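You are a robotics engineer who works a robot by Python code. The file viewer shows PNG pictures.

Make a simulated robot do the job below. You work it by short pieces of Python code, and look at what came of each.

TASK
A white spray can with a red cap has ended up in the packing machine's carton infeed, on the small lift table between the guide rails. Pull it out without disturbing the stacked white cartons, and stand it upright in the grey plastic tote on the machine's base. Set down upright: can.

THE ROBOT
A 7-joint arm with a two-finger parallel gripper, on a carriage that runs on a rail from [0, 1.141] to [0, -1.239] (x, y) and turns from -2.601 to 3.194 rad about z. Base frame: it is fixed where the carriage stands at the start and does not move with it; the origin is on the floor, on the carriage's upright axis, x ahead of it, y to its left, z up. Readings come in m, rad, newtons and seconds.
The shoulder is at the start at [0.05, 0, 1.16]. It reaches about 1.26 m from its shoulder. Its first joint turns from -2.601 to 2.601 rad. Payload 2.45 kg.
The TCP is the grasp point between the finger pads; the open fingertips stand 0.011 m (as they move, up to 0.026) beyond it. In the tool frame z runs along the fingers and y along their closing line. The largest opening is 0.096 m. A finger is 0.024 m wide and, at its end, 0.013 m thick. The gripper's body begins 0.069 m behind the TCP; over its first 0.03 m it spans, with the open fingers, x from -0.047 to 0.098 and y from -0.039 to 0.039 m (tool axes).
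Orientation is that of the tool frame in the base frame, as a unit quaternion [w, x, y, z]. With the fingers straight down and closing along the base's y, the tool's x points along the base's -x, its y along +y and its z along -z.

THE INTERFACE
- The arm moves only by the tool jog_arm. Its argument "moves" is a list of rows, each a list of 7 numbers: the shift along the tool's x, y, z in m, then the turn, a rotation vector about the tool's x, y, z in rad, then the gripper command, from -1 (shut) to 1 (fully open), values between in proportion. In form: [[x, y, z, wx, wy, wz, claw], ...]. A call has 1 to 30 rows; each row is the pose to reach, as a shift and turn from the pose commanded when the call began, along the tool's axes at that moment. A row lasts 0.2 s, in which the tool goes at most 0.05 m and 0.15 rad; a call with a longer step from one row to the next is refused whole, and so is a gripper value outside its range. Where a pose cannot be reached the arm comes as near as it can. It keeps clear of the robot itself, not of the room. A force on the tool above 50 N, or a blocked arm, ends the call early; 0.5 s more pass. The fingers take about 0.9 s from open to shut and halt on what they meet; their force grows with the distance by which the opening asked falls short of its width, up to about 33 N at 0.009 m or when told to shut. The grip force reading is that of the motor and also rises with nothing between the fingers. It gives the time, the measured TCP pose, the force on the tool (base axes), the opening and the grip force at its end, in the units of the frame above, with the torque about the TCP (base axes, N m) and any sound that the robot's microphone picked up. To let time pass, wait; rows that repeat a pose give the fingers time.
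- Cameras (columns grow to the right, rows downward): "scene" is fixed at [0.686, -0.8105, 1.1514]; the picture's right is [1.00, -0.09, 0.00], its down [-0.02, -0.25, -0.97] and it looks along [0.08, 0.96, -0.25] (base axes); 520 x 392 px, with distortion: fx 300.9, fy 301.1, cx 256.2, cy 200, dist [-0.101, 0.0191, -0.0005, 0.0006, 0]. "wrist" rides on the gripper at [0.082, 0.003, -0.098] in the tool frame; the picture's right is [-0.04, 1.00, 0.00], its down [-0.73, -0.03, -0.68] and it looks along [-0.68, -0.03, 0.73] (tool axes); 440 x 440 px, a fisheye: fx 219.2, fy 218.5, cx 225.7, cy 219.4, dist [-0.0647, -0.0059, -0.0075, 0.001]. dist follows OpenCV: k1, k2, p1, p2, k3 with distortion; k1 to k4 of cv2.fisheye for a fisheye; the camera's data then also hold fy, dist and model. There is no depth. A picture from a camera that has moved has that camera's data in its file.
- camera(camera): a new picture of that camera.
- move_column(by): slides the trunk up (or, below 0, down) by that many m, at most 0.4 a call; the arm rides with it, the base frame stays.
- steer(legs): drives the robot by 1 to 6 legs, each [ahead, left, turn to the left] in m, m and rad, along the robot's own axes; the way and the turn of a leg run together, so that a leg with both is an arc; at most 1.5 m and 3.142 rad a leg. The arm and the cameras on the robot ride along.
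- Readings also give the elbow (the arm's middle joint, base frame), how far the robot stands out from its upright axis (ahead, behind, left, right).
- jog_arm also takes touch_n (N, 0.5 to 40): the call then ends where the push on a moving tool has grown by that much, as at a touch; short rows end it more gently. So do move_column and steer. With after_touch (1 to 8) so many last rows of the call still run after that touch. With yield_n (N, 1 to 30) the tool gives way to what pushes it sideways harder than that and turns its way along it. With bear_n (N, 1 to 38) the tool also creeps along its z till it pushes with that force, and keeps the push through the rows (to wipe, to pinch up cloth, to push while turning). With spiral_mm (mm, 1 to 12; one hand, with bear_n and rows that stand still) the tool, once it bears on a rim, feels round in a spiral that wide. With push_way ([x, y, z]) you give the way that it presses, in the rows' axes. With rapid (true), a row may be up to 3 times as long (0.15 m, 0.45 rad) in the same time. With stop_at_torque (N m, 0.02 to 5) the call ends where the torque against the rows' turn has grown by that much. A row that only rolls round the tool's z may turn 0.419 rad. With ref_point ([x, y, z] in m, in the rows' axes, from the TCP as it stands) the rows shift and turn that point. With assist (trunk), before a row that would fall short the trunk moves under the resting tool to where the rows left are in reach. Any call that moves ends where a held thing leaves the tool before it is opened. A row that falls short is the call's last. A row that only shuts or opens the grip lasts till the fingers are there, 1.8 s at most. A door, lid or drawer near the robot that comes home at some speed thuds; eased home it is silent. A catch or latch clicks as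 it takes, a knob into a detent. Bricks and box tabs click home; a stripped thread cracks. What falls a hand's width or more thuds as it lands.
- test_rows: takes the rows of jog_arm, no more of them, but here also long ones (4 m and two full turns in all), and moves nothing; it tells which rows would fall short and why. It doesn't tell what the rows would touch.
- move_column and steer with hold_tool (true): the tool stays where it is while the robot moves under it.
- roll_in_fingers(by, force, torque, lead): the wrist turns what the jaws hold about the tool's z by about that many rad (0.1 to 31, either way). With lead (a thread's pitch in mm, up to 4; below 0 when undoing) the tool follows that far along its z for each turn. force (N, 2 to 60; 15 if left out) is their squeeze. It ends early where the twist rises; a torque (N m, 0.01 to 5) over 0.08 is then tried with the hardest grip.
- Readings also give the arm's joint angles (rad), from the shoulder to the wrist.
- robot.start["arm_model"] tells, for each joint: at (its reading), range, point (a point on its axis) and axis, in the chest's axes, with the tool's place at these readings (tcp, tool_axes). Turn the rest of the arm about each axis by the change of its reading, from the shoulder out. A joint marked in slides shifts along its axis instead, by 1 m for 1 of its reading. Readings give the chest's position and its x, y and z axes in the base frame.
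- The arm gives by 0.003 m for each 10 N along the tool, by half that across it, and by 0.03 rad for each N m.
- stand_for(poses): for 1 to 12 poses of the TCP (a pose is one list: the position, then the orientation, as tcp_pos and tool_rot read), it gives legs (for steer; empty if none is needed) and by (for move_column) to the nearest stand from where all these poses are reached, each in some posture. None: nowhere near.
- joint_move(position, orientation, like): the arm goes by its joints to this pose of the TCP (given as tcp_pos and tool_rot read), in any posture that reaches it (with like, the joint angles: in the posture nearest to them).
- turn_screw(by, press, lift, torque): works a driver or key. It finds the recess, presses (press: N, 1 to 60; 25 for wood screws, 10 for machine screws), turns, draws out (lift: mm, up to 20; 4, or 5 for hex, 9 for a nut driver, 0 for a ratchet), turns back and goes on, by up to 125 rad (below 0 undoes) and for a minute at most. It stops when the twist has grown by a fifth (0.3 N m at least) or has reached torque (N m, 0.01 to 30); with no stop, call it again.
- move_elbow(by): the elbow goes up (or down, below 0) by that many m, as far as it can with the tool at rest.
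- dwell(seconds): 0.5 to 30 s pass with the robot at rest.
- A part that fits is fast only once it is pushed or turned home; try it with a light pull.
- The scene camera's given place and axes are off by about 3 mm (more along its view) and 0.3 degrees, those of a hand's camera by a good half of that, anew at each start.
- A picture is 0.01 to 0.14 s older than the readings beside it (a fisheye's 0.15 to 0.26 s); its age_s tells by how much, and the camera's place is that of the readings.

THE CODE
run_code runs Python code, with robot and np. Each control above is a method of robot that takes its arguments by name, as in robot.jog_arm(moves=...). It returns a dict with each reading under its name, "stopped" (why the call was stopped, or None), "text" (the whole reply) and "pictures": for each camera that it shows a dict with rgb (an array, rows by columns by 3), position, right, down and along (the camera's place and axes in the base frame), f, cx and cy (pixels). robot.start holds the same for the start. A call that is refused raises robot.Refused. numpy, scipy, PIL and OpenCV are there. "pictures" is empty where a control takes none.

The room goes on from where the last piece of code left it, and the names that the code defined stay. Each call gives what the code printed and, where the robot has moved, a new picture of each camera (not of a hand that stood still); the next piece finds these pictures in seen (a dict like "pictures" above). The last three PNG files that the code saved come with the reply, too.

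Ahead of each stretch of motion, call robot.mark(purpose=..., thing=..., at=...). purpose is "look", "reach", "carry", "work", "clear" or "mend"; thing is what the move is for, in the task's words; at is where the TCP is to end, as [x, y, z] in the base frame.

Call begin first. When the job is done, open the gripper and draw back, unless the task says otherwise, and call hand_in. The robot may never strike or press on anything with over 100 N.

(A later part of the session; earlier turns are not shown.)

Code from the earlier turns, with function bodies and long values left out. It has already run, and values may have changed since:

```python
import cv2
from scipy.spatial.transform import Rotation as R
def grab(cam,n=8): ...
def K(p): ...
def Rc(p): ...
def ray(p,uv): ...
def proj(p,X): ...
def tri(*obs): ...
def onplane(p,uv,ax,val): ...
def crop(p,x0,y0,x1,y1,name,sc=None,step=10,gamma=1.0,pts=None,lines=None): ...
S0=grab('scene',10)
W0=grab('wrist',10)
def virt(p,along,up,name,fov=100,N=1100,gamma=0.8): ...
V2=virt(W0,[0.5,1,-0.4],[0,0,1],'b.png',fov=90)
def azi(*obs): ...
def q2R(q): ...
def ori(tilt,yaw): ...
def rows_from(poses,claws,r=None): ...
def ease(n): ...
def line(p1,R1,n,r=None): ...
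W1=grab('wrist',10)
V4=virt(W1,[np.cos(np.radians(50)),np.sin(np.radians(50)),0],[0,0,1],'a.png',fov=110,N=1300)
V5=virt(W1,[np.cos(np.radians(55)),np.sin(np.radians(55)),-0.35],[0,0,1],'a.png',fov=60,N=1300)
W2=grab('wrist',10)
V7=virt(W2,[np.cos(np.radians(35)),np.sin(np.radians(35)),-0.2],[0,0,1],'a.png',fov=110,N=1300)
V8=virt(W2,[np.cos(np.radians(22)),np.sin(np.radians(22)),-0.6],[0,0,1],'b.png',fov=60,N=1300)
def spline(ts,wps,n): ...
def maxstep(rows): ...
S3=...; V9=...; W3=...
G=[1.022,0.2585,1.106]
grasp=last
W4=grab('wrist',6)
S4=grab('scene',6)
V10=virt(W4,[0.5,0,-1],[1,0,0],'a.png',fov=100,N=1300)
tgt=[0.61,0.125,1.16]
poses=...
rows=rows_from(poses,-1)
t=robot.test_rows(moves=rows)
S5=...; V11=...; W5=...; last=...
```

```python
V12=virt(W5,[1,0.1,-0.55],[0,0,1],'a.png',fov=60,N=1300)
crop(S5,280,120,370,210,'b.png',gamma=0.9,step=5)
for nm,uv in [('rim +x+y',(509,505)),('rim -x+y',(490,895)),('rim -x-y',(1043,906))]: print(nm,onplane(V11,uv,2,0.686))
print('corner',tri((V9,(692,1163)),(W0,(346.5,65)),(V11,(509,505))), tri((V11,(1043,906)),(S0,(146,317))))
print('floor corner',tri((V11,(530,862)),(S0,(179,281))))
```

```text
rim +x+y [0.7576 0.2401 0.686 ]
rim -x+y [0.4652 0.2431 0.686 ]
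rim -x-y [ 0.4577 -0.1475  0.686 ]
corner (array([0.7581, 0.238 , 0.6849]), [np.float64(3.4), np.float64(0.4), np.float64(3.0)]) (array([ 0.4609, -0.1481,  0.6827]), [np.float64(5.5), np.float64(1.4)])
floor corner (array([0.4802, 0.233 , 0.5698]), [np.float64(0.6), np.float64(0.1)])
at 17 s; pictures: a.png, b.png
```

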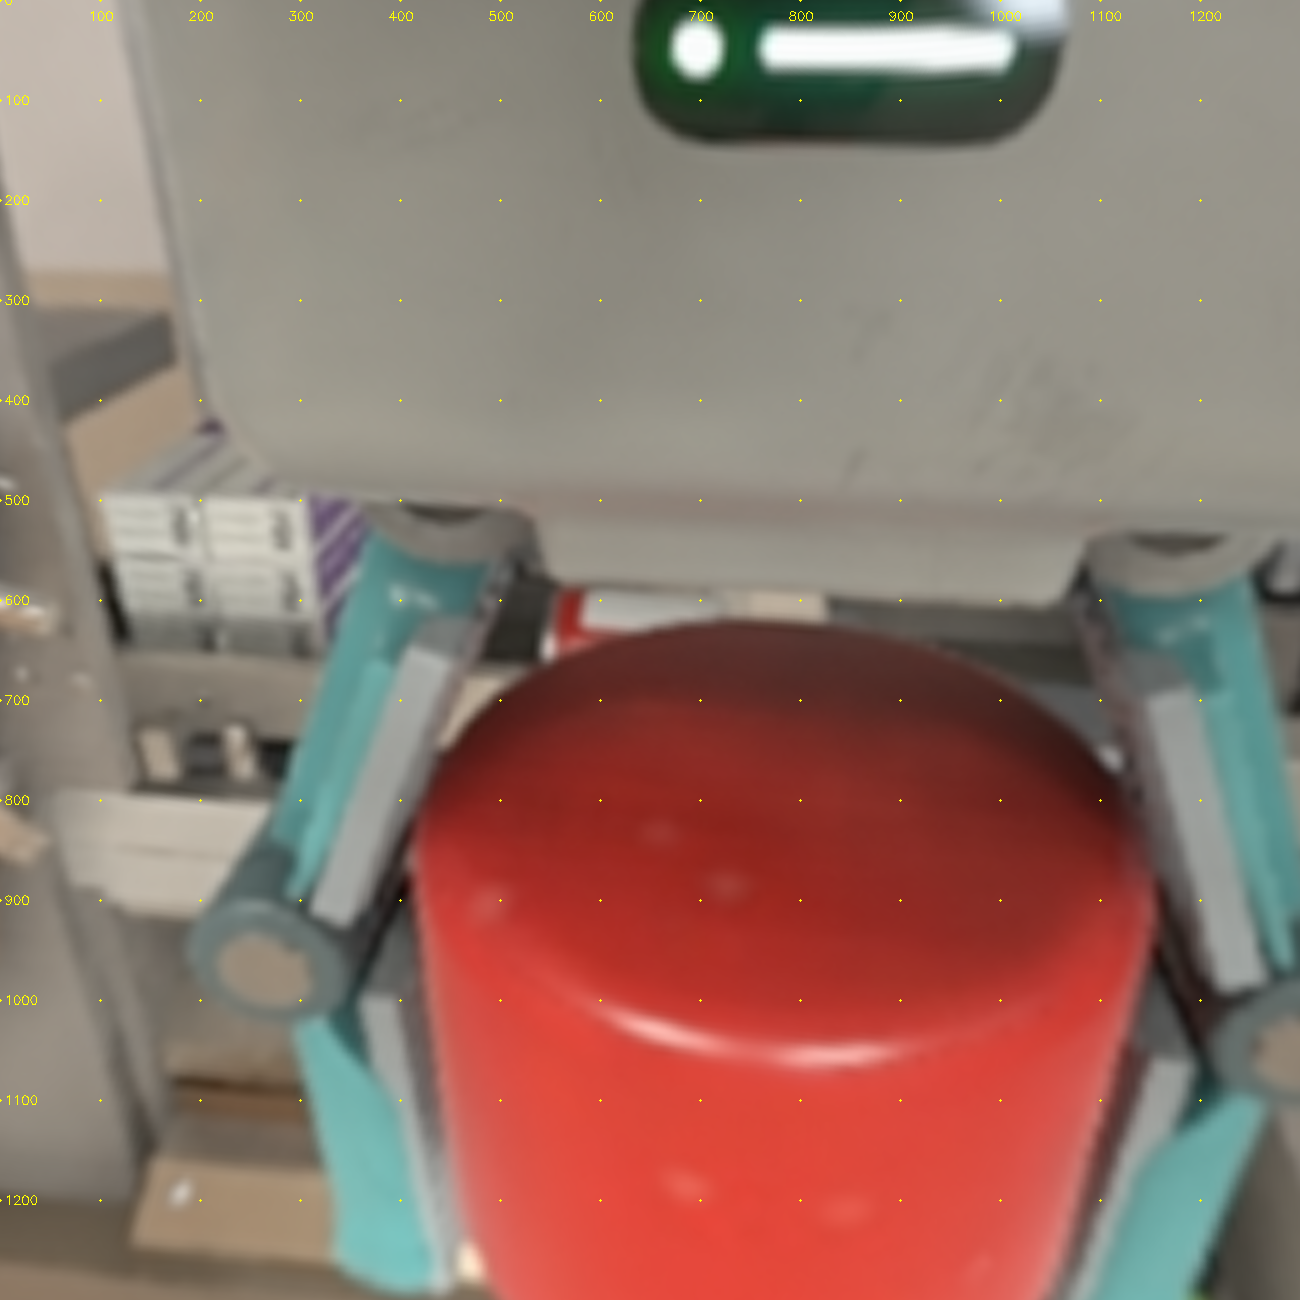

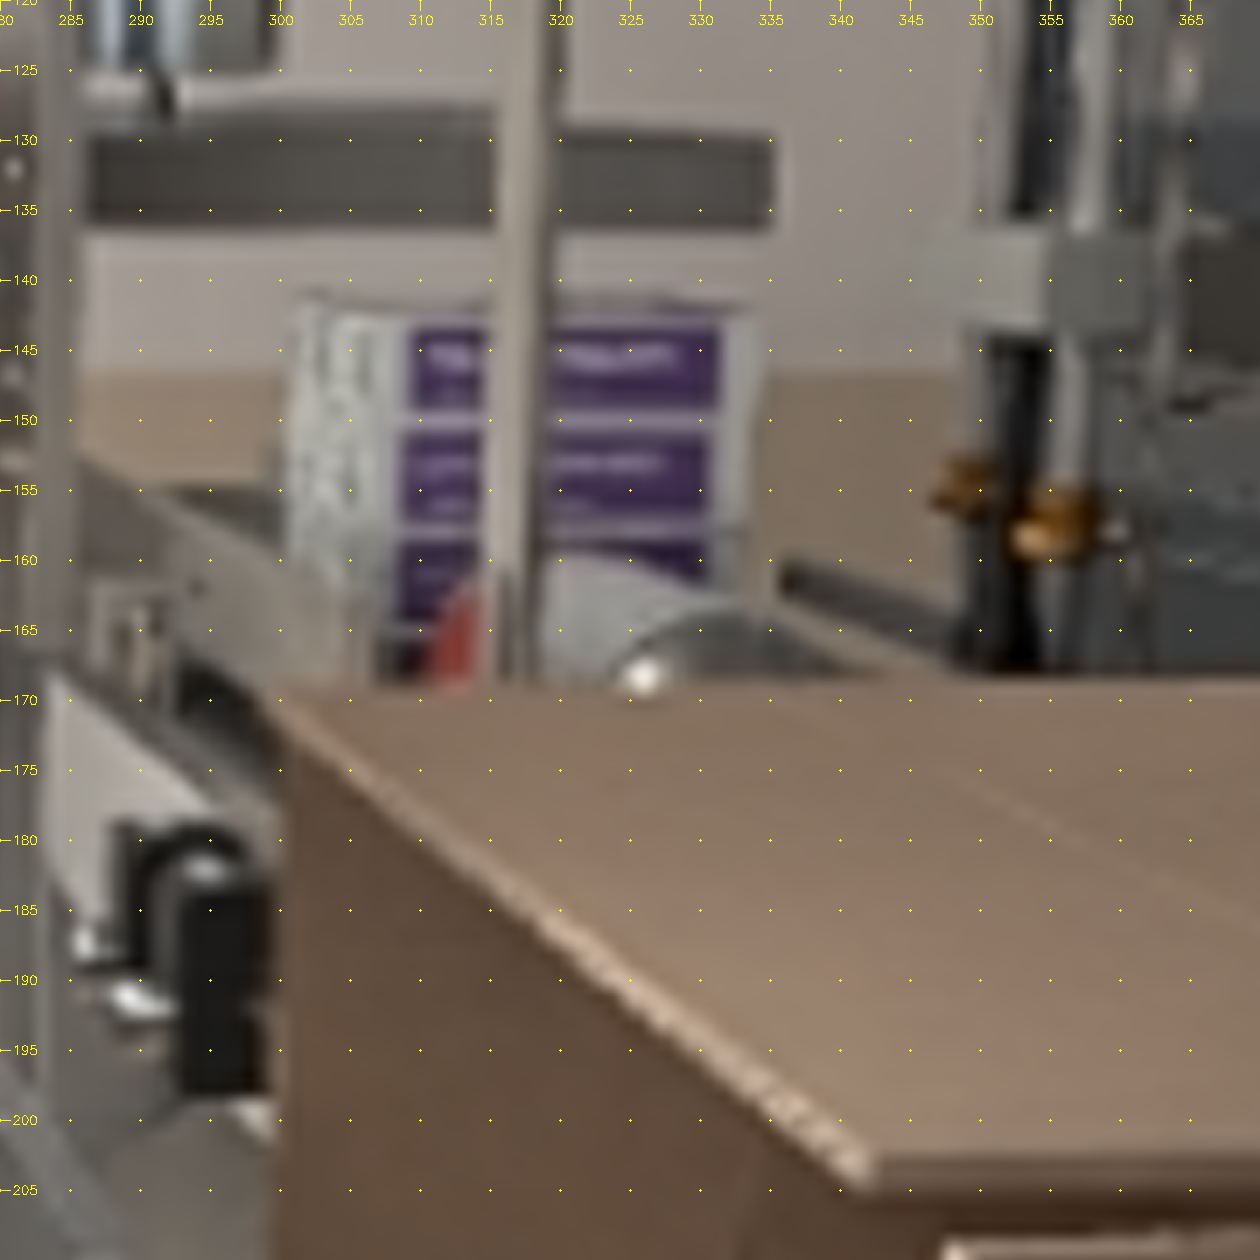

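```python
print('small block corner',tri((W0,(291.5,21)),(V11,(900,553))))
print('big block corner',tri((W0,(277,9)),(V11,(1072,515))),tri((W0,(280,70)),(V11,(1035,198))))
V13=virt(W5,[0.5,0,-1],[1,0,0],'a.png',fov=100,N=1300)
# cap circle fits in tool frame
def capfit(W,r):
    rgb=W['rgb']; big=cv2.resize(rgb,None,fx=4,fy=4,interpolation=cv2.INTER_CUBIC)
    m=((big[...,0]-big[...,1])/(big[...,0]+big[...,1]+10)>0.22).astype(np.uint8)
    n,l=cv2.connectedComponents(m); m=(l==l[220*4,225*4]).astype(np.uint8)
    m=cv2.morphologyEx(m,cv2.MORPH_CLOSE,np.ones((15,15))); m=cv2.morphologyEx(m,cv2.MORPH_OPEN,cv2.getStructuringElement(cv2.MORPH_ELLIPSE,(81,81)))
    c=max(cv2.findContours(m,cv2.RETR_EXTERNAL,cv2.CHAIN_APPROX_NONE)[0],key=len)[:,0,:]
    return (c[::12]+0.5)/4-0.5
from scipy.optimize import least_squares
def cyl_pts(c,ax,r,h,r2=None):
    ax=np.array(ax,float); ax/=np.linalg.norm(ax); u=np.cross(ax,[0.3,0.9,0.1] if abs(ax[1])<0.7 else [0,0,1]); u/=np.linalg.norm(u); v=np.cross(ax,u)
    t=np.linspace(0,2*np.pi,90,endpoint=False); ring=np.cos(t)[:,None]*u+np.sin(t)[:,None]*v
    return np.vstack([c+r*ring,c+ax*h+(r2 or r)*ring])
def hull_res(W,P,pts):
    h=cv2.convexHull(proj(W,P).astype(np.float32))
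    return np.array([cv2.pointPolygonTest(h,(float(x),float(y)),True) for x,y in pts])
for W,r in [(W4,grasp),(W5,last)]:
    pts=capfit(W,r); tcp=np.array(r['tcp_pos'])
    f=lambda x: hull_res(W,cyl_pts(tcp+x[:3]/1000,[x[3]/100,0,1],0.032,0.047),pts)
    s=least_squares(f,[1,1,-10,1],diff_step=0.05,loss='soft_l1'); print(s.x.round(2),np.abs(s.fun).mean())
```

```text
small block corner (array([ 0.6649, -0.0114,  0.8429]), [np.float64(0.7), np.float64(3.1)])
big block corner (array([ 0.655 , -0.0644,  0.924 ]), [np.float64(1.3), np.float64(7.0)]) (array([ 0.8273, -0.0652,  0.9188]), [np.float64(0.6), np.float64(2.3)])
[  5.12   1.52 -15.84 -13.34] 0.8683708764344505
[  3.5    1.52  -9.78 -12.88] 0.9212248191289372
at 17 s; pictures: a.png
```

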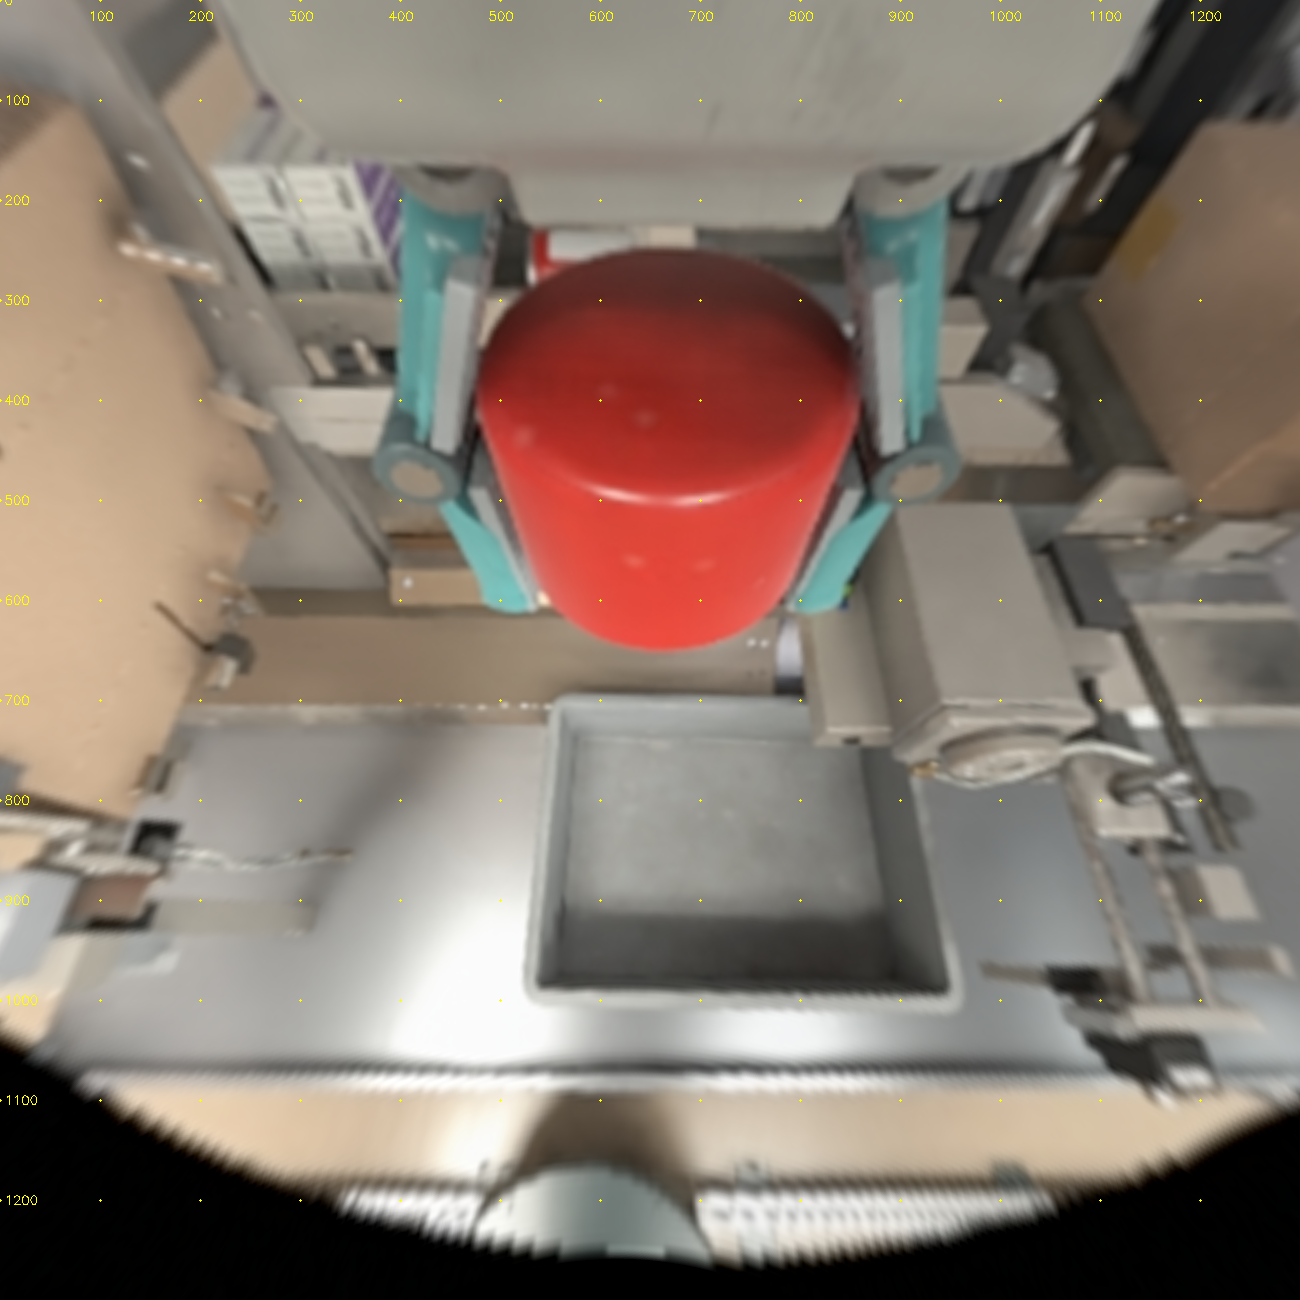

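```python
P=[0.598,0.02,0.591]
poses=spline([0,0.5,1],[[*last['tcp_pos'],0,0],[0.598,0.05,0.88,0,0],[P[0],P[1],0.612,0,0]],17)
rows=rows_from(poses,-1); print(maxstep(rows)); t=robot.test_rows(moves=rows); print(t['text'])
if 'every row' in t['text']:
    robot.mark(purpose="mend",thing="red cap",at=P)
    last=robot.jog_arm(moves=rows); print(last['text'])
    if not last['stopped']:
        rows=rows_from([([P[0],P[1],z],ori(0,0)) for z in np.arange(0.609,0.578,-0.003)],-1)
        last=robot.jog_arm(moves=rows,touch_n=4); print(last['text'])
    W6=grab('wrist',6); S6=grab('scene',8)
    crop(S6,140,250,280,360,'b.png',gamma=0.8)
```

```text
(np.float64(0.04332167953129375), 0.0028284252391303694)
every row is in reach
clock: 21.2
tcp_pos: [0.5967, 0.0204, 0.6118]
tool_rot: [-0.001, 0.0, 1.0, -0.002]
force: [-0.8, 0.9, -1.4]
moment: [-0.05, -0.01, -0.01]
finger_gap: 0.0638
finger_force: 32.2
joint angles: [0.353, 1.054, 0.105, 0.105, -0.005, -1.052, -0.349]
elbow: [0.5127, 0.0507, 0.8777]
joints allow a turn about the tool's z of: [3.316, -2.618]
trunk travel left (down, up): [-0.665, 0.045]
robot x, y, heading: [-0.0008, 0.2194, -0.006]
stands out: [0.644, 0.218, 1.129, 1.671]
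chest position: [0.0003, 0.2216, 1.1599]
chest axes: [[1.0, 0.0, 0.0], [0.0, 1.0, 0.0], [0.0, 0.0, 1.0]]
clock: 23.6
tcp_pos: [0.5975, 0.0179, 0.5914]
tool_rot: [0.0, 0.0, 1.0, 0.002]
force: [0.4, 1.2, 1.1]
moment: [-0.03, 0.01, 0.0]
finger_gap: 0.0638
finger_force: 32.8
joint angles: [0.354, 1.028, 0.112, 0.112, 0.003, -1.03, -0.358]
elbow: [0.5174, 0.0482, 0.8584]
joints allow a turn about the tool's z of: [3.316, -2.618]
trunk travel left (down, up): [-0.665, 0.045]
robot x, y, heading: [-0.0008, 0.2194, -0.006]
stands out: [0.645, 0.218, 1.129, 1.671]
chest position: [0.0003, 0.2217, 1.1598]
chest axes: [[1.0, 0.0, 0.0001], [0.0, 1.0, 0.0], [-0.0001, 0.0, 1.0]]
stopped in row 10: the force on the tool changed by as much as was asked; the commanded pose now lies on the row's line, as far along as the tool got
at 24 s; pictures: scene, wrist, b.png
```

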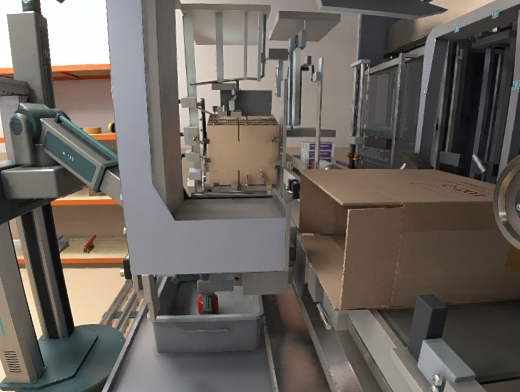

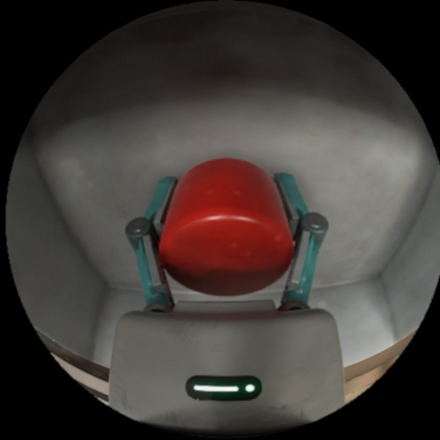

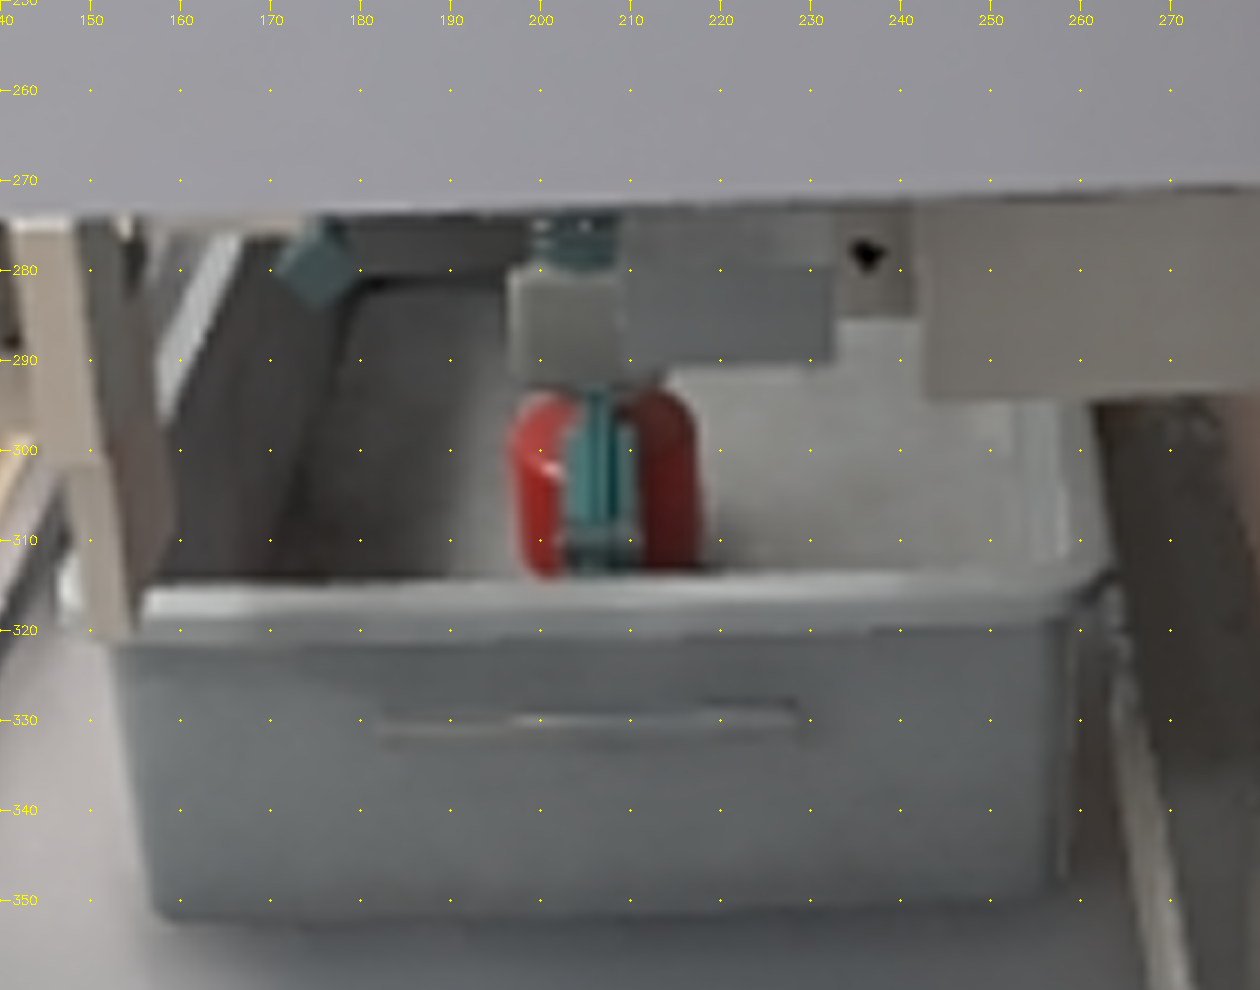

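```python
def boxpts(lo,hi,n=3):
    return np.array(np.meshgrid(*[np.linspace(a,b,n) for a,b in zip(lo,hi)])).reshape(3,-1).T
def handpts(gap):
    g=gap/2; e=0.010*(0.096-gap)/0.032; P={}
    P['fing']=np.vstack([boxpts([-0.012,s*g,-0.03+e],[0.012,s*(g+0.013),0.011+e]) for s in(-1,1)])
    P['knuck']=np.vstack([boxpts([-0.015,s*(g+0.005),-0.047+e],[0.015,s*(g+0.021),-0.031+e]) for s in(-1,1)]+[boxpts([-0.012,s*0.03,-0.06],[0.012,s*(g+0.061)/2,-0.05]) for s in(-1,1)])
    P['body']=np.vstack([boxpts([-0.03,-0.039,-0.125],[0.03,0.039,-0.072],4),boxpts([-0.047,-0.025,-0.115],[-0.03,0.025,-0.078])])
    t=np.linspace(0,2*np.pi,12,endpoint=False)
    P['flange']=np.vstack([np.c_[0.034*np.cos(t),0.034*np.sin(t),np.full(12,z)] for z in(-0.135,-0.16,-0.185)])
    P['cam']=np.vstack([boxpts([0.07,-0.014,-0.13],[0.1,0.018,-0.087]),boxpts([0.03,-0.005,-0.135],[0.07,0.005,-0.105])])
    return P
def armpts(w,cy,sz=1.16):
    d=w[:2]-[0,cy]; d/=np.linalg.norm(d); sh=np.array([0.05*d[0],cy+0.05*d[1],sz]); a=w-sh; L=np.linalg.norm(a); a/=L
    s=np.array([-d[1],d[0],0]); u=np.cross(a,s); out=[]
    for k in np.arange(0,0.4,0.015):
        h=0.035 if k<0.25 else 0.045
        out+= [w-a*k+s*i*h+u*j*h for i in(-1,0,1) for j in(-1,0,1)]
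    sp=boxpts([-1]*3,[1]*3); sp=sp[np.linalg.norm(sp,axis=1)>0]; sp=sp/np.linalg.norm(sp,axis=1,keepdims=True)
    return np.vstack([out,w+0.048*sp])
def sdbox(P,lo,hi):
    c=(np.array(lo)+hi)/2; h=(np.array(hi)-lo)/2; q=np.abs(P-c)-h
    return np.linalg.norm(np.maximum(q,0),axis=1)+np.minimum(q.max(1),0)
def sdcyl(P,c,ax,r,h):
    d=P-c; z=d@ax; q=np.c_[np.linalg.norm(d-z[:,None]*ax,axis=1)-r,np.abs(z-h/2)-h/2]
    return np.linalg.norm(np.maximum(q,0),axis=1)+np.minimum(q.max(1),0)
ENV={'t-x':([0.46,-0.15,0.56],[0.479,0.243,0.688]),'t+x':([0.738,-0.15,0.56],[0.758,0.243,0.688]),'t+y':([0.46,0.226,0.56],[0.758,0.243,0.688]),'t-y':([0.46,-0.15,0.56],[0.758,-0.13,0.688]),
 'sblock':([0.66,-0.065,0.74],[0.83,-0.008,0.85]),'bblock':([0.625,-0.17,0.74],[0.83,-0.058,0.93]),'frame':([0.82,-0.3,0.5],[0.9,0.45,0.9]),'mag':([0.5,0.37,0.75],[0.9,0.8,1.6]),'misc':([0.45,-0.4,0.75],[0.8,-0.15,1.0])}
def clear(p,Rr,gap,env,cyls={},cy=0.2216,extra=None):
    parts={k:p+Rr.apply(v) for k,v in HP(gap).items()}; parts['arm']=armpts(p+Rr.apply([0,0,-0.217]),cy)
    if extra is not None: parts['can']=extra
    out=[(sdbox(v,*b).min(),k,e) for k,v in parts.items() for e,b in env.items()]+[(sdcyl(v,*b).min(),k,e) for k,v in parts.items() for e,b in cyls.items()]
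    return sorted(out)
import functools; HP=functools.lru_cache(None)(handpts)
capc={'cap':(np.array([0.598,0.018,0.57]),np.array([0,0,1.]),0.033,0.048)}
from scipy.optimize import minimize
def score(x,y,psi,cyls,v=False):
    b=np.array([np.cos(np.radians(psi)),np.sin(np.radians(psi)),0]); T2=np.array([x,y,0.604]); B=T2+0.08*b; T1=B-0.04*b
    can=np.vstack([cyl_pts(B,-b,0.034,0.12)[::6],cyl_pts(B-0.06*b,-b,0.034,0.1,0.008)[::6]])
    a=clear(T1,ori(-12,psi),0.082,ENV,cyls,extra=can); c=clear(T2,ori(42,psi),0.082,ENV,cyls)
    if v: print(psi,round(x,3),round(y,3),[(round(d,3),k,e) for d,k,e in a[:2]+c[:2]])
    return min(a[0][0],c[0][0])
for psi in [-135,-45,-20,0,15,30,45,60,90,135]:
    best=max([(score(x,y,psi,capc),x,y) for x in np.arange(0.55,0.68,0.02) for y in np.arange(0.06,0.17,0.02)])
    s=minimize(lambda q:-score(q[0],q[1],psi,capc),best[1:],method='Nelder-Mead',options=dict(maxfev=40)); score(*s.x,psi,capc,True)
```

```text
-135 0.63 0.16 [(np.float64(0.004), 'can', 't+y'), (np.float64(0.029), 'can', 'cap'), (np.float64(-0.007), 'cam', 't+y'), (np.float64(-0.007), 'body', 't+y')]
-45 0.642 0.1 [(np.float64(-0.0), 'arm', 'sblock'), (np.float64(0.002), 'fing', 'cap'), (np.float64(-0.0), 'cam', 't+y'), (np.float64(0.003), 'fing', 'cap')]
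-20 0.634 0.143 [(np.float64(-0.001), 'body', 't+x'), (np.float64(0.017), 'can', 't+x'), (np.float64(-0.001), 'cam', 't-x'), (np.float64(0.01), 'body', 't+y')]
0 0.65 0.16 [(np.float64(-0.006), 'body', 't+x'), (np.float64(0.004), 'knuck', 't+y'), (np.float64(0.004), 'knuck', 't+y'), (np.float64(0.01), 'cam', 't-x')]
15 0.636 0.152 [(np.float64(-0.003), 'body', 't+x'), (np.float64(-0.002), 'knuck', 't+y'), (np.float64(-0.003), 'cam', 't-x'), (np.float64(0.016), 'knuck', 't+y')]
30 0.631 0.121 [(np.float64(0.003), 'body', 't+x'), (np.float64(0.019), 'knuck', 't+y'), (np.float64(0.003), 'cam', 't-x'), (np.float64(0.012), 'knuck', 'cap')]
45 0.62 0.119 [(np.float64(0.015), 'body', 't+y'), (np.float64(0.015), 'can', 'cap'), (np.float64(0.015), 'cam', 't-x'), (np.float64(0.015), 'cam', 'cap')]
60 0.594 0.112 [(np.float64(0.01), 'body', 't+y'), (np.float64(0.01), 'can', 'cap'), (np.float64(0.01), 'knuck', 'cap'), (np.float64(0.016), 'cam', 'cap')]
90 0.55 0.107 [(np.float64(0.009), 'knuck', 't-x'), (np.float64(0.009), 'can', 'cap'), (np.float64(0.009), 'cam', 'cap'), (np.float64(0.009), 'knuck', 't-x')]
135 0.603 0.139 [(np.float64(-0.003), 'body', 't+y'), (np.float64(-0.002), 'knuck', 't+y'), (np.float64(-0.003), 'arm', 'sblock'), (np.float64(0.011), 'cam', 't+x')]
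at 24 s; pictures: none, as the robot has not moved
```

```python
claw=lambda g: g/0.096*2-1
p0=np.array(last['tcp_pos'])
tgt=[0.87,0.23,1.16]
path=spline([0,0.12,0.3,0.6,0.8,1],[[*p0,0,0],[0.599,0.02,0.66,0,0],[0.61,0.07,0.79,0,0],[0.68,0.16,1.02,0,0],[0.77,0.205,1.125,0,0],[*tgt,0,0]],21)
poses=[(p0,ori(0,0))]*3+path
rows=rows_from(poses,[claw(0.068),claw(0.072),claw(0.082)]+[claw(0.086)]*len(path)); print(maxstep(rows)); t=robot.test_rows(moves=rows); print(t['text'])
print(min(clear(p,Rr,0.086,ENV)[0] for p,Rr in poses))
if 'every row' in t['text'] and maxstep(rows)[0]<0.05:
    robot.mark(purpose="mend",thing="spray can",at=tgt)
    last=robot.jog_arm(moves=rows); print(last['text'])
    W7=grab('wrist',10); S7=grab('scene',8)
    V14=virt(W7,[0.75,-0.25,-1],[1,0,0],'a.png',fov=70,N=1300,gamma=0.7)
    crop(S7,140,250,280,360,'b.png',gamma=0.8)
```

```text
(np.float64(0.05661822404785322), 0.003999994666679467)
every row is in reach
(np.float64(0.014236403283197826), 'body', 'sblock')
at 24 s; pictures: scene, wrist
```

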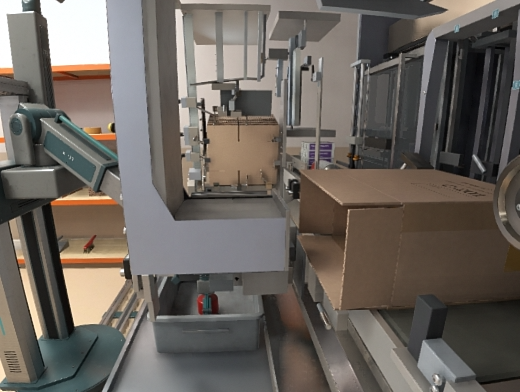

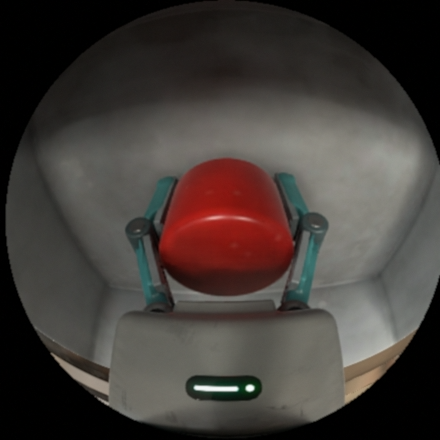

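```python
robot.mark(purpose="mend",thing="red cap",at=list(p0))
last=robot.jog_arm(moves=[[0]*6+[claw(g)] for g in (0.068,0.084)]); print(last['text'])
W6b=grab('wrist',6); S6b=grab('scene',8)
crop(S6b,140,250,280,360,'b.png',gamma=0.8)
```

```text
clock: 24.6
tcp_pos: [0.5975, 0.0179, 0.5914]
tool_rot: [0.0, 0.0, 1.0, 0.002]
force: [0.3, -0.4, 1.0]
mean force: [-0.06, 0.1, -0.1]
moment: [0.01, -0.01, 0.01]
finger_gap: 0.0837
finger_force: 0.0
joint angles: [0.354, 1.028, 0.112, 0.112, 0.003, -1.03, -0.358]
elbow: [0.5174, 0.0482, 0.8584]
joints allow a turn about the tool's z of: [3.316, -2.618]
trunk travel left (down, up): [-0.665, 0.045]
robot x, y, heading: [-0.0008, 0.2194, -0.006]
stands out: [0.646, 0.219, 1.129, 1.671]
chest position: [0.0004, 0.2216, 1.1599]
chest axes: [[1.0, 0.0, 0.0], [0.0, 1.0, 0.0], [0.0, 0.0, 1.0]]
at 25 s; pictures: scene, wrist, b.png
```

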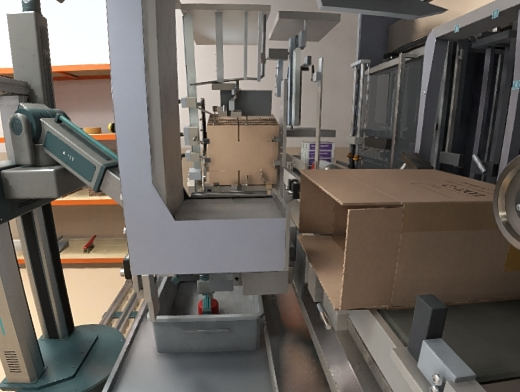

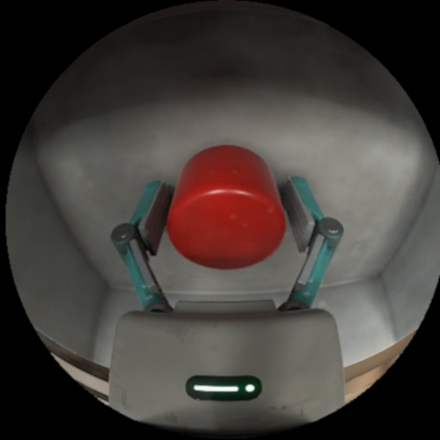

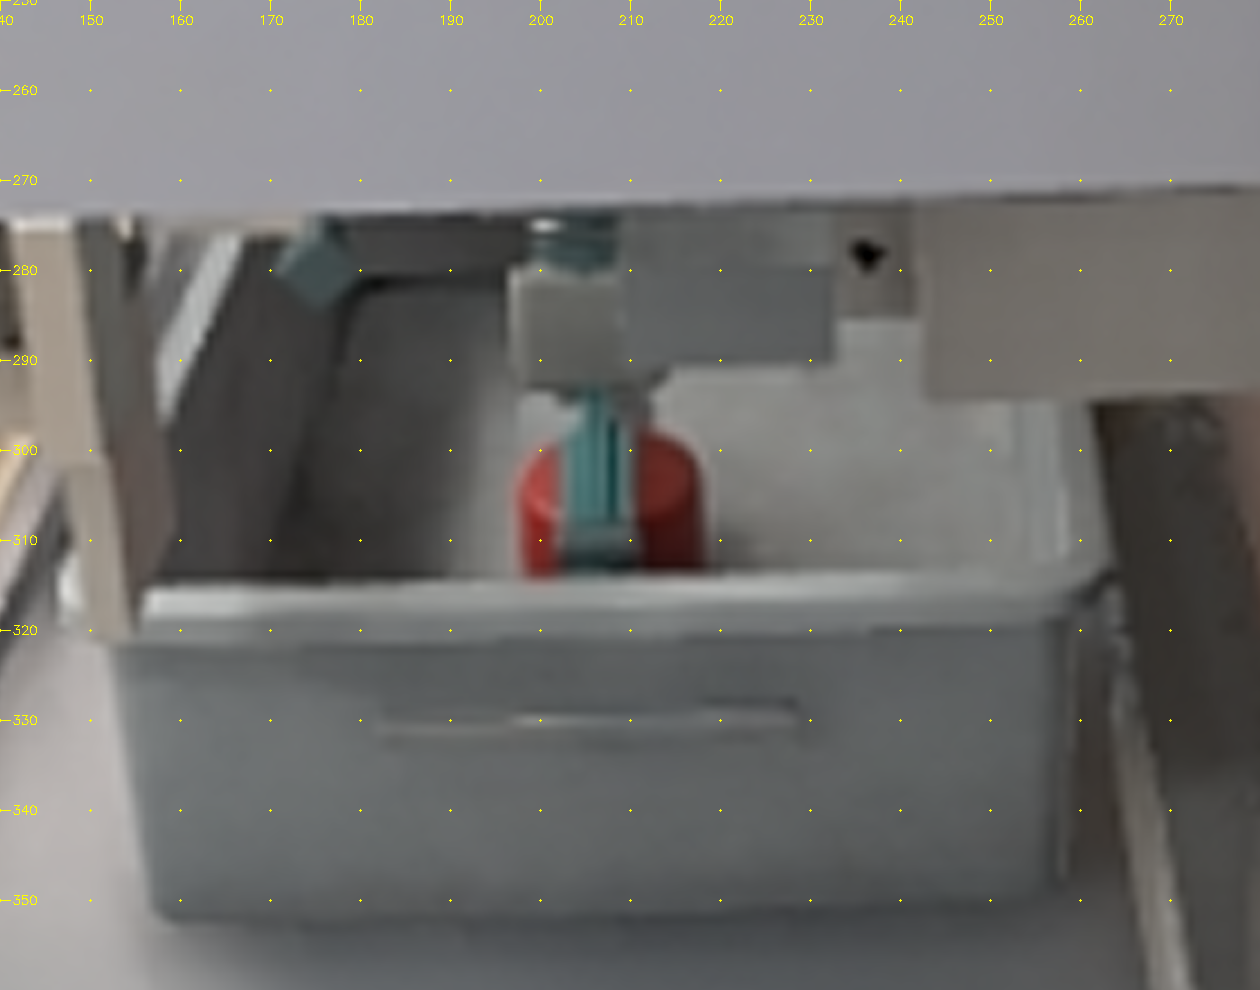

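```python
tgt=[0.89,0.245,1.16]
poses=spline([0,0.12,0.3,0.6,0.8,1],[[*p0,0,0],[0.598,0.02,0.66,0,0],[0.60,0.075,0.79,0,0],[0.675,0.165,1.02,0,0],[0.775,0.215,1.125,0,0],[*tgt,0,0]],26)
rows=rows_from(poses,claw(0.084)); print(maxstep(rows)); t=robot.test_rows(moves=rows); print(t['text'])
print(min(clear(p,Rr,0.086,ENV)[0] for p,Rr in poses))
if 'every row' in t['text'] and maxstep(rows)[0]<0.05:
    robot.mark(purpose="mend",thing="spray can",at=tgt)
    last=robot.jog_arm(moves=rows); print(last['text'])
    W7=grab('wrist',10); S7=grab('scene',8)
    V14=virt(W7,[0.75,-0.25,-1],[1,0,0],'a.png',fov=70,N=1300,gamma=0.7)
    crop(S7,140,250,280,360,'b.png',gamma=0.8)
```

```text
(np.float64(0.04605665034680594), 0.003999994666679467)
every row is in reach
(np.float64(0.015312052528052502), 'body', 'sblock')
clock: 30.3
tcp_pos: [0.8912, 0.2464, 1.1579]
tool_rot: [0.0, 0.001, 1.0, 0.0]
force: [0.0, -0.1, -1.0]
moment: [0.0, -0.03, 0.02]
finger_gap: 0.0837
finger_force: 0.1
joint angles: [-0.03, 1.822, 0.204, 0.204, 0.0, -1.822, 0.03]
elbow: [0.7913, 0.2433, 1.3495]
joints allow a turn about the tool's z of: [2.967, -2.967]
trunk travel left (down, up): [-0.665, 0.045]
robot x, y, heading: [-0.0008, 0.2194, -0.006]
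stands out: [0.938, 0.218, 1.129, 1.671]
chest position: [0.0004, 0.2216, 1.1599]
chest axes: [[1.0, 0.0, 0.0], [0.0, 1.0, 0.0], [0.0, 0.0, 1.0]]
at 30 s; pictures: scene, wrist, a.png, b.png
```

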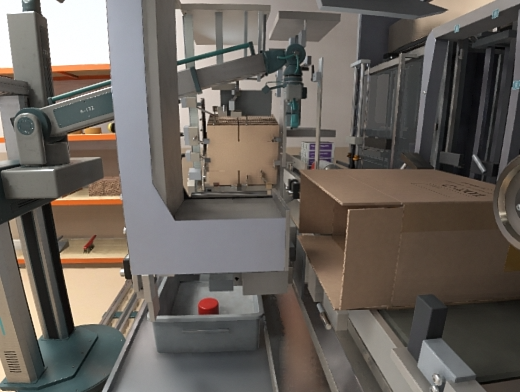

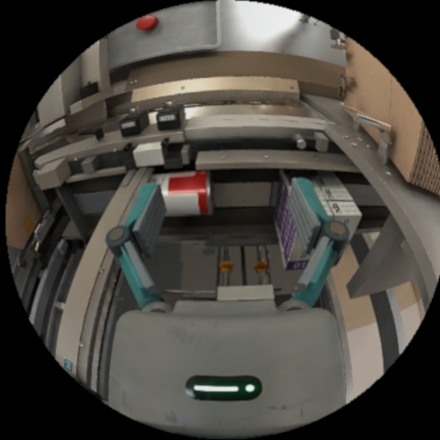

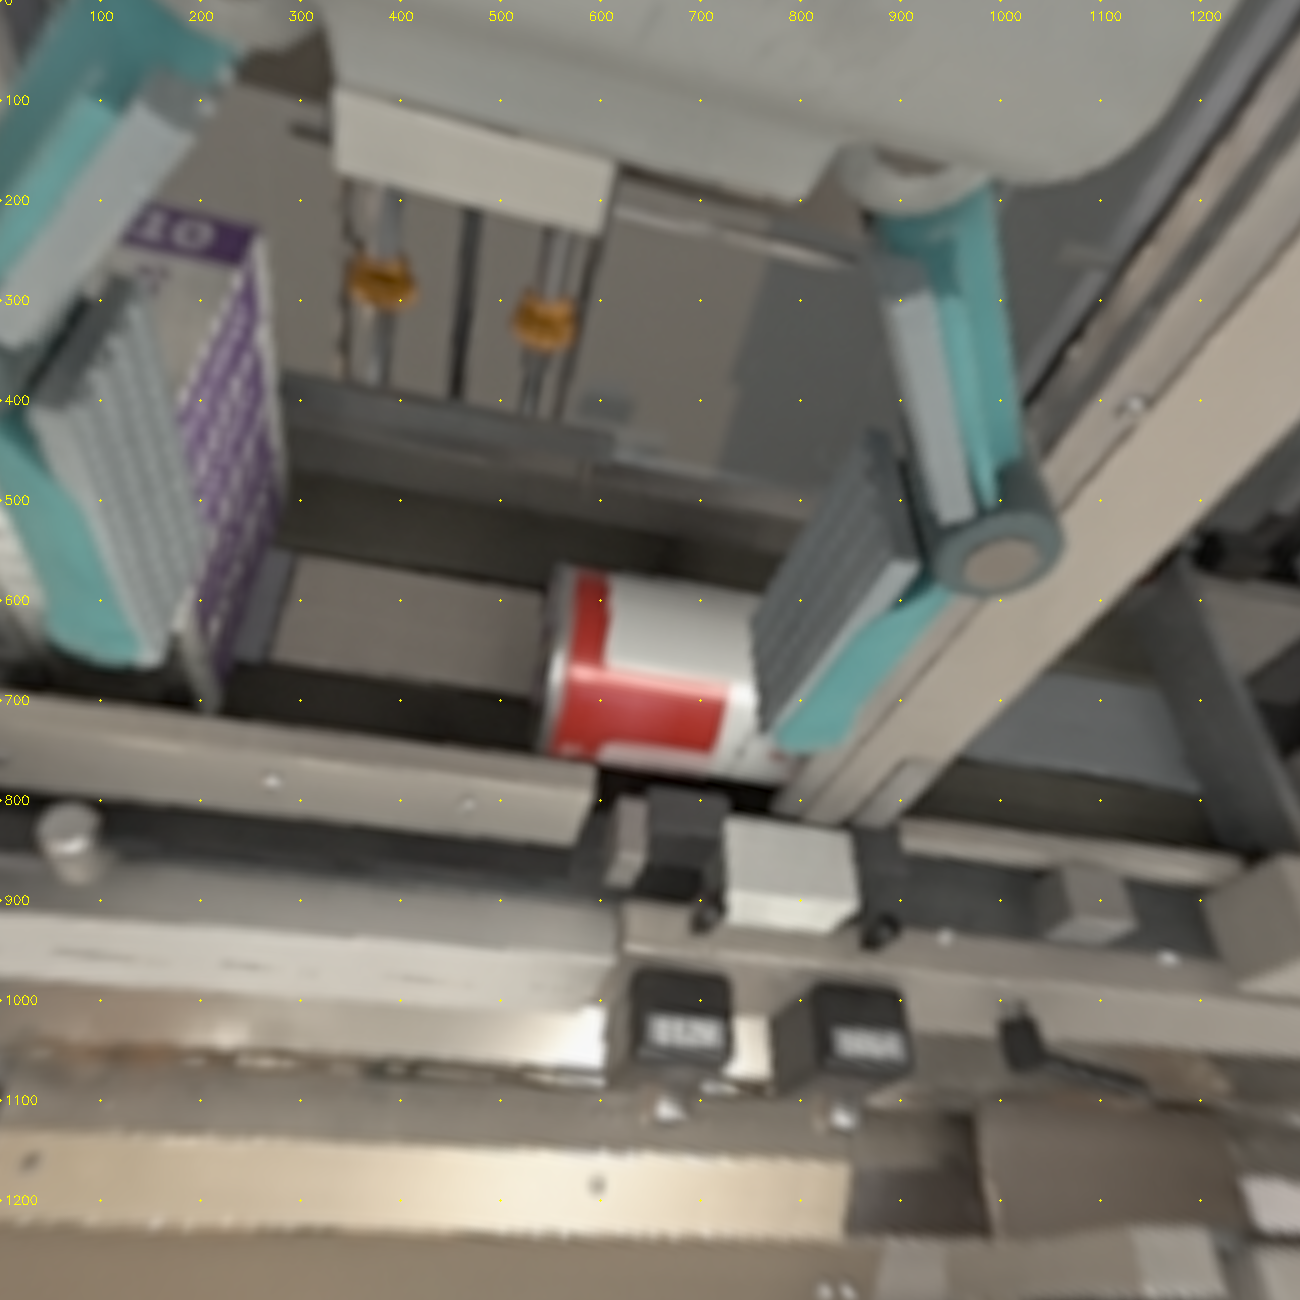

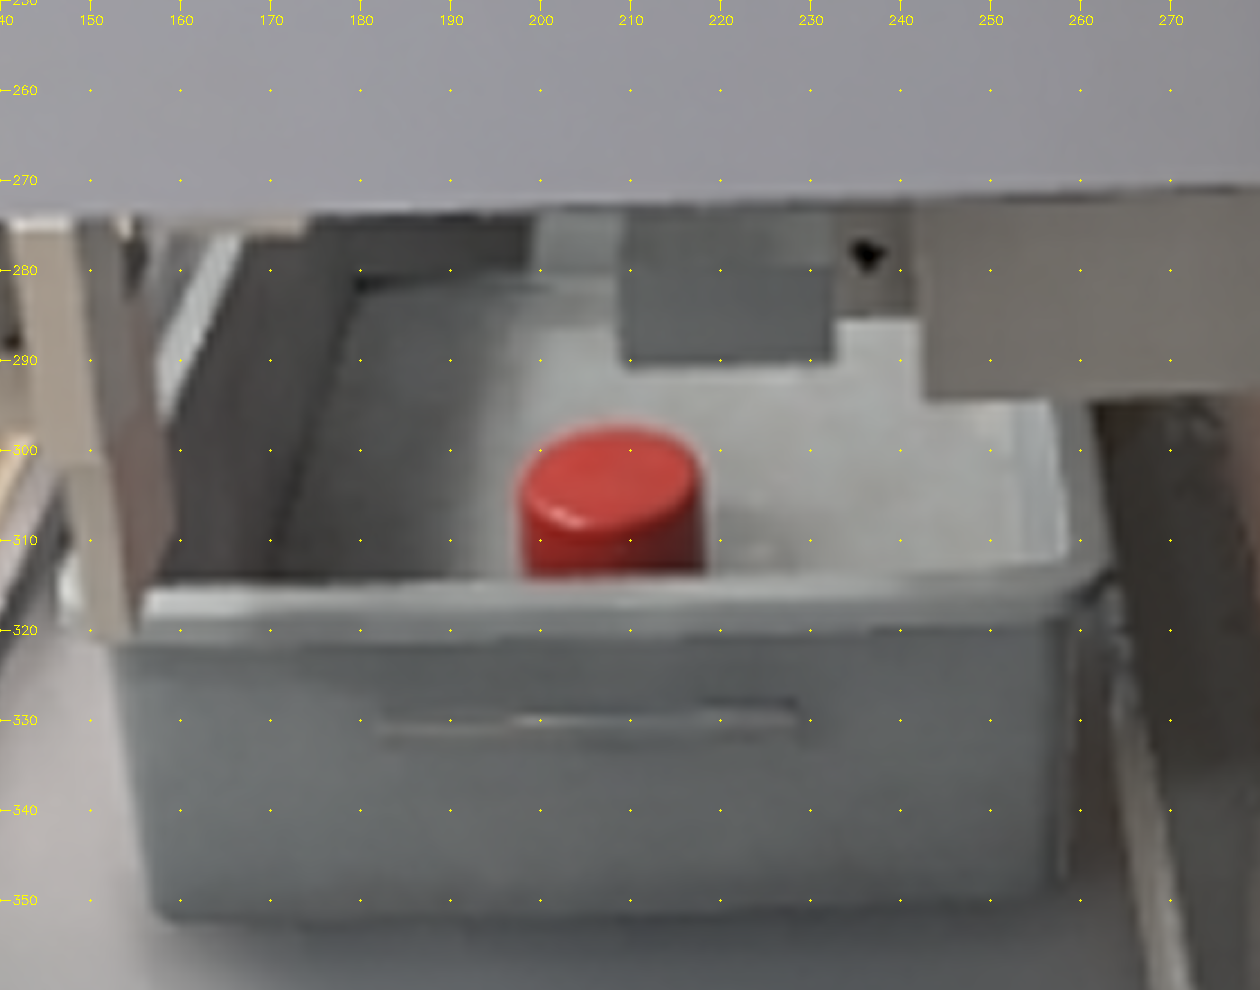

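```python
M={'can top':[(S0,(328,127.3)),(V5,(856,623)),(V8,(709,492)),(V9,(692,606))],
'carton c1':[(S0,(308.3,142.3)),(V5,(676,720)),(V8,(486,663)),(V9,(488,826)),(V10,(358,781)),(V12,(305,496))],
'carton c2':[(S0,(334,142)),(V8,(596,550)),(V9,(523,572)),(V14,(256,226))],
'carton c3':[(S0,(301,141.3)),(V5,(568,677)),(V8,(276,624)),(V9,(237,827)),(V12,(102,492))],
'rail end':[(V5,(775,972)),(V8,(758,936)),(V9,(800,944)),(V10,(835,958)),(V14,(594,786))],
'orange1':[(S0,(355.3,157.5)),(V8,(822,628)),(V14,(546,322)),(W0,(382,211))],
'orange2':[(S0,(349.3,154.5)),(V9,(599,545)),(V14,(382,283)),(W0,(395.5,212))],
'white a':[(V8,(893,1022)),(V9,(891,924)),(V10,(955,928)),(V14,(727,817)),(V5,(856,1077))],
'white b':[(V8,(1025,1052)),(V9,(983,924)),(V10,(1086,928)),(V14,(848,829))],
'black2':[(V9,(881,1068)),(V10,(940,1128)),(V14,(685,1032)),(V8,(820,1220)),(W0,(376,113.5)),(V5,(726,1190))],
'black1':[(V9,(1011,1070)),(V10,(1120,1128)),(V14,(869,1044)),(W0,(357,107)),(V4,(711,1180))],
'screw':[(V5,(710,968)),(V8,(651,955)),(V14,(468,804))],
'screw2':[(V5,(638,905)),(V8,(516,910)),(V14,(272,781))],
'postscrew':[(V5,(972,678)),(V8,(1083,571)),(V14,(1133,405))],
'postscrew2':[(V5,(1000,448)),(V8,(1150,262))],
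'label':[(V5,(1039,361)),(V8,(1241,135)),(W7,(67,365)),(S0,(318,83.5))],
'table a':[(V9,(575,718)),(V10,(541,672)),(V14,(297,553))],
'table b':[(V9,(572,803)),(V10,(531,775)),(V14,(268,660))],
'tote':[(V9,(692,1163)),(W0,(346.5,65)),(V11,(509,505))],
'floor':[(V11,(530,862)),(S0,(179,281))],
'slit':[(S0,(238,141)),(V4,(324,890)),(V7,(247,993))],
'farblock':[(V8,(851,548)),(V9,(752,503)),(V14,(597,234))],
'beige screw':[(V14,(30,1160)),(V9,(492,1029)),(V11,(280,331)),(V5,(442,1245))],
}
parent={id(V2):W0,id(V4):W1,id(V5):W1,id(V7):W2,id(V8):W2,id(V9):W3,id(V10):W4,id(V11):W5,id(V12):W5,id(V13):W5,id(V14):W7}
def corr(p,x):
    base=parent.get(id(p),p); q=dict(p); o=0 if base['model']=='fisheye' else 6
    B=Rc(base); Q=R.from_rotvec(B@np.radians(x[o:o+3]))
    for k in('right','down','along'): q[k]=Q.apply(np.array(p[k]))
    q['position']=p['position']+B@x[o+3:o+6]/1000
    return q
names=list(M); X0=np.array([tri(*M[n])[0] for n in names])
known=[(S3,(331.2,118.2),[1.0197,0.2672-0.058,1.1712]),(S0,(346,54),[0.8945,-0.1822-0.055,1.2794]),(S0,(328,64.5),[0.8945,-0.1822+0.05,1.2794]),(S5,(206,129),[0.6104,0.1254-0.043,1.139]),(S7,(207.8,303.1),[0.5975,0.018,0.617])]
def res(z):
    x=z[:12]; X=z[12:].reshape(-1,3); r=[]
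    for n,P in zip(names,X):
        for p,uv in M[n]:
            q=corr(p,x); d=P-q['position']; r+=list(np.cross(d/np.linalg.norm(d),ray(q,uv))/0.003)
    for p,uv,P in known:
        q=corr(p,x); d=np.array(P)-q['position']; r+=list(np.cross(d/np.linalg.norm(d),ray(q,uv))/0.002)
    return np.r_[r,x/np.array([.3]*3+[2]*3+[.4]*3+[4]*3)]
s=least_squares(res,np.r_[np.zeros(12),X0.ravel()],loss='soft_l1',x_scale=np.r_[np.ones(12),np.full(X0.size,0.003)],max_nfev=25)
CAL=s.x[:12]; print(CAL.round(2),np.sqrt(np.mean(s.fun**2)))
for n,P in zip(names,s.x[12:].reshape(-1,3)): print(n,P.round(4))
cV14=corr(V14,CAL); cS=corr(S7,CAL); cV12=corr(V12,CAL); cV8=corr(V8,CAL); cV5=corr(V5,CAL); cV10=corr(V10,CAL)
print('post +y,+x corner',azi((cV14,(775,808)),(cV8,(960,1010))),azi((cV14,(775,808)),(cV10,(1290,840))))
print('post -y,-x',azi((cV14,(1200,520)),(cV8,(1200,700))),azi((cV5,(1050,650)),(cV8,(1200,700))))
print('post +x',onplane(cS,(320,130),1,0.105))
for z in [0.995,1.0,1.005,1.01]:
    print(z,onplane(cV14,(700,583),2,z),onplane(cV14,(700,774),2,z),onplane(cV14,(700,678),2,z),onplane(cV14,(562,566),2,z+0.02))
print('scene top end',onplane(cS,(332.5,163.5),1,0.105),'bottom end',onplane(cS,(310,168),1,0.22),onplane(cS,(320,159),1,0.22))
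```

```text
[ 0.01  0.23 -0.06 -3.43 -0.9  -2.78  0.16 -0.48 -0.01 -1.84 -1.57  4.93] 0.7083105818991743
can top [1.0193 0.2561 1.1433]
carton c1 [0.9655 0.3242 1.0866]
carton c2 [1.0709 0.3241 1.0863]
carton c3 [0.9649 0.4139 1.0827]
rail end [0.9291 0.2062 1.0284]
orange1 [1.1241 0.234  1.037 ]
orange2 [1.1236 0.2966 1.0389]
white a [0.9361 0.1591 1.0041]
white b [0.9363 0.118  1.0069]
black2 [0.8775 0.165  0.9766]
black1 [0.8771 0.1048 0.9752]
screw [0.9272 0.2393 1.011 ]
screw2 [0.9263 0.2925 1.014 ]
postscrew [0.9441 0.1321 1.1724]
postscrew2 [0.9464 0.1324 1.245 ]
label [0.9419 0.1198 1.2719]
table a [1.0455 0.3138 0.9689]
table b [0.9955 0.3129 0.9692]
tote [0.7551 0.2362 0.6864]
floor [0.4759 0.2297 0.5784]
slit [0.7081 0.4117 1.0854]
farblock [1.1076 0.2223 1.0883]
beige screw [0.8597 0.3954 0.7579]
post +y,+x corner [0.9434 0.1397] [0.9531 0.1323]
post -y,-x [0.945  0.0979] [0.935  0.0994]
post +x [0.9507 0.105  1.1349]
0.995 [1.0411 0.1604 0.995 ] [0.9565 0.1629 0.995 ] [0.9959 0.1617 0.995 ] [1.0207 0.2171 1.015 ]
1.0 [1.0367 0.162  1.    ] [0.9537 0.1645 1.    ] [0.9923 0.1633 1.    ] [1.0164 0.2177 1.02  ]
1.005 [1.0322 0.1636 1.005 ] [0.9508 0.166  1.005 ] [0.9887 0.1649 1.005 ] [1.012  0.2183 1.025 ]
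1.01 [1.0278 0.1652 1.01  ] [0.948  0.1676 1.01  ] [0.9851 0.1665 1.01  ] [1.0076 0.2189 1.03  ]
scene top end [0.9954 0.105  1.0325] bottom end [0.9541 0.22   1.0023] [0.9886 0.22   1.0335]
at 30 s; pictures: none, as the robot has not moved
```

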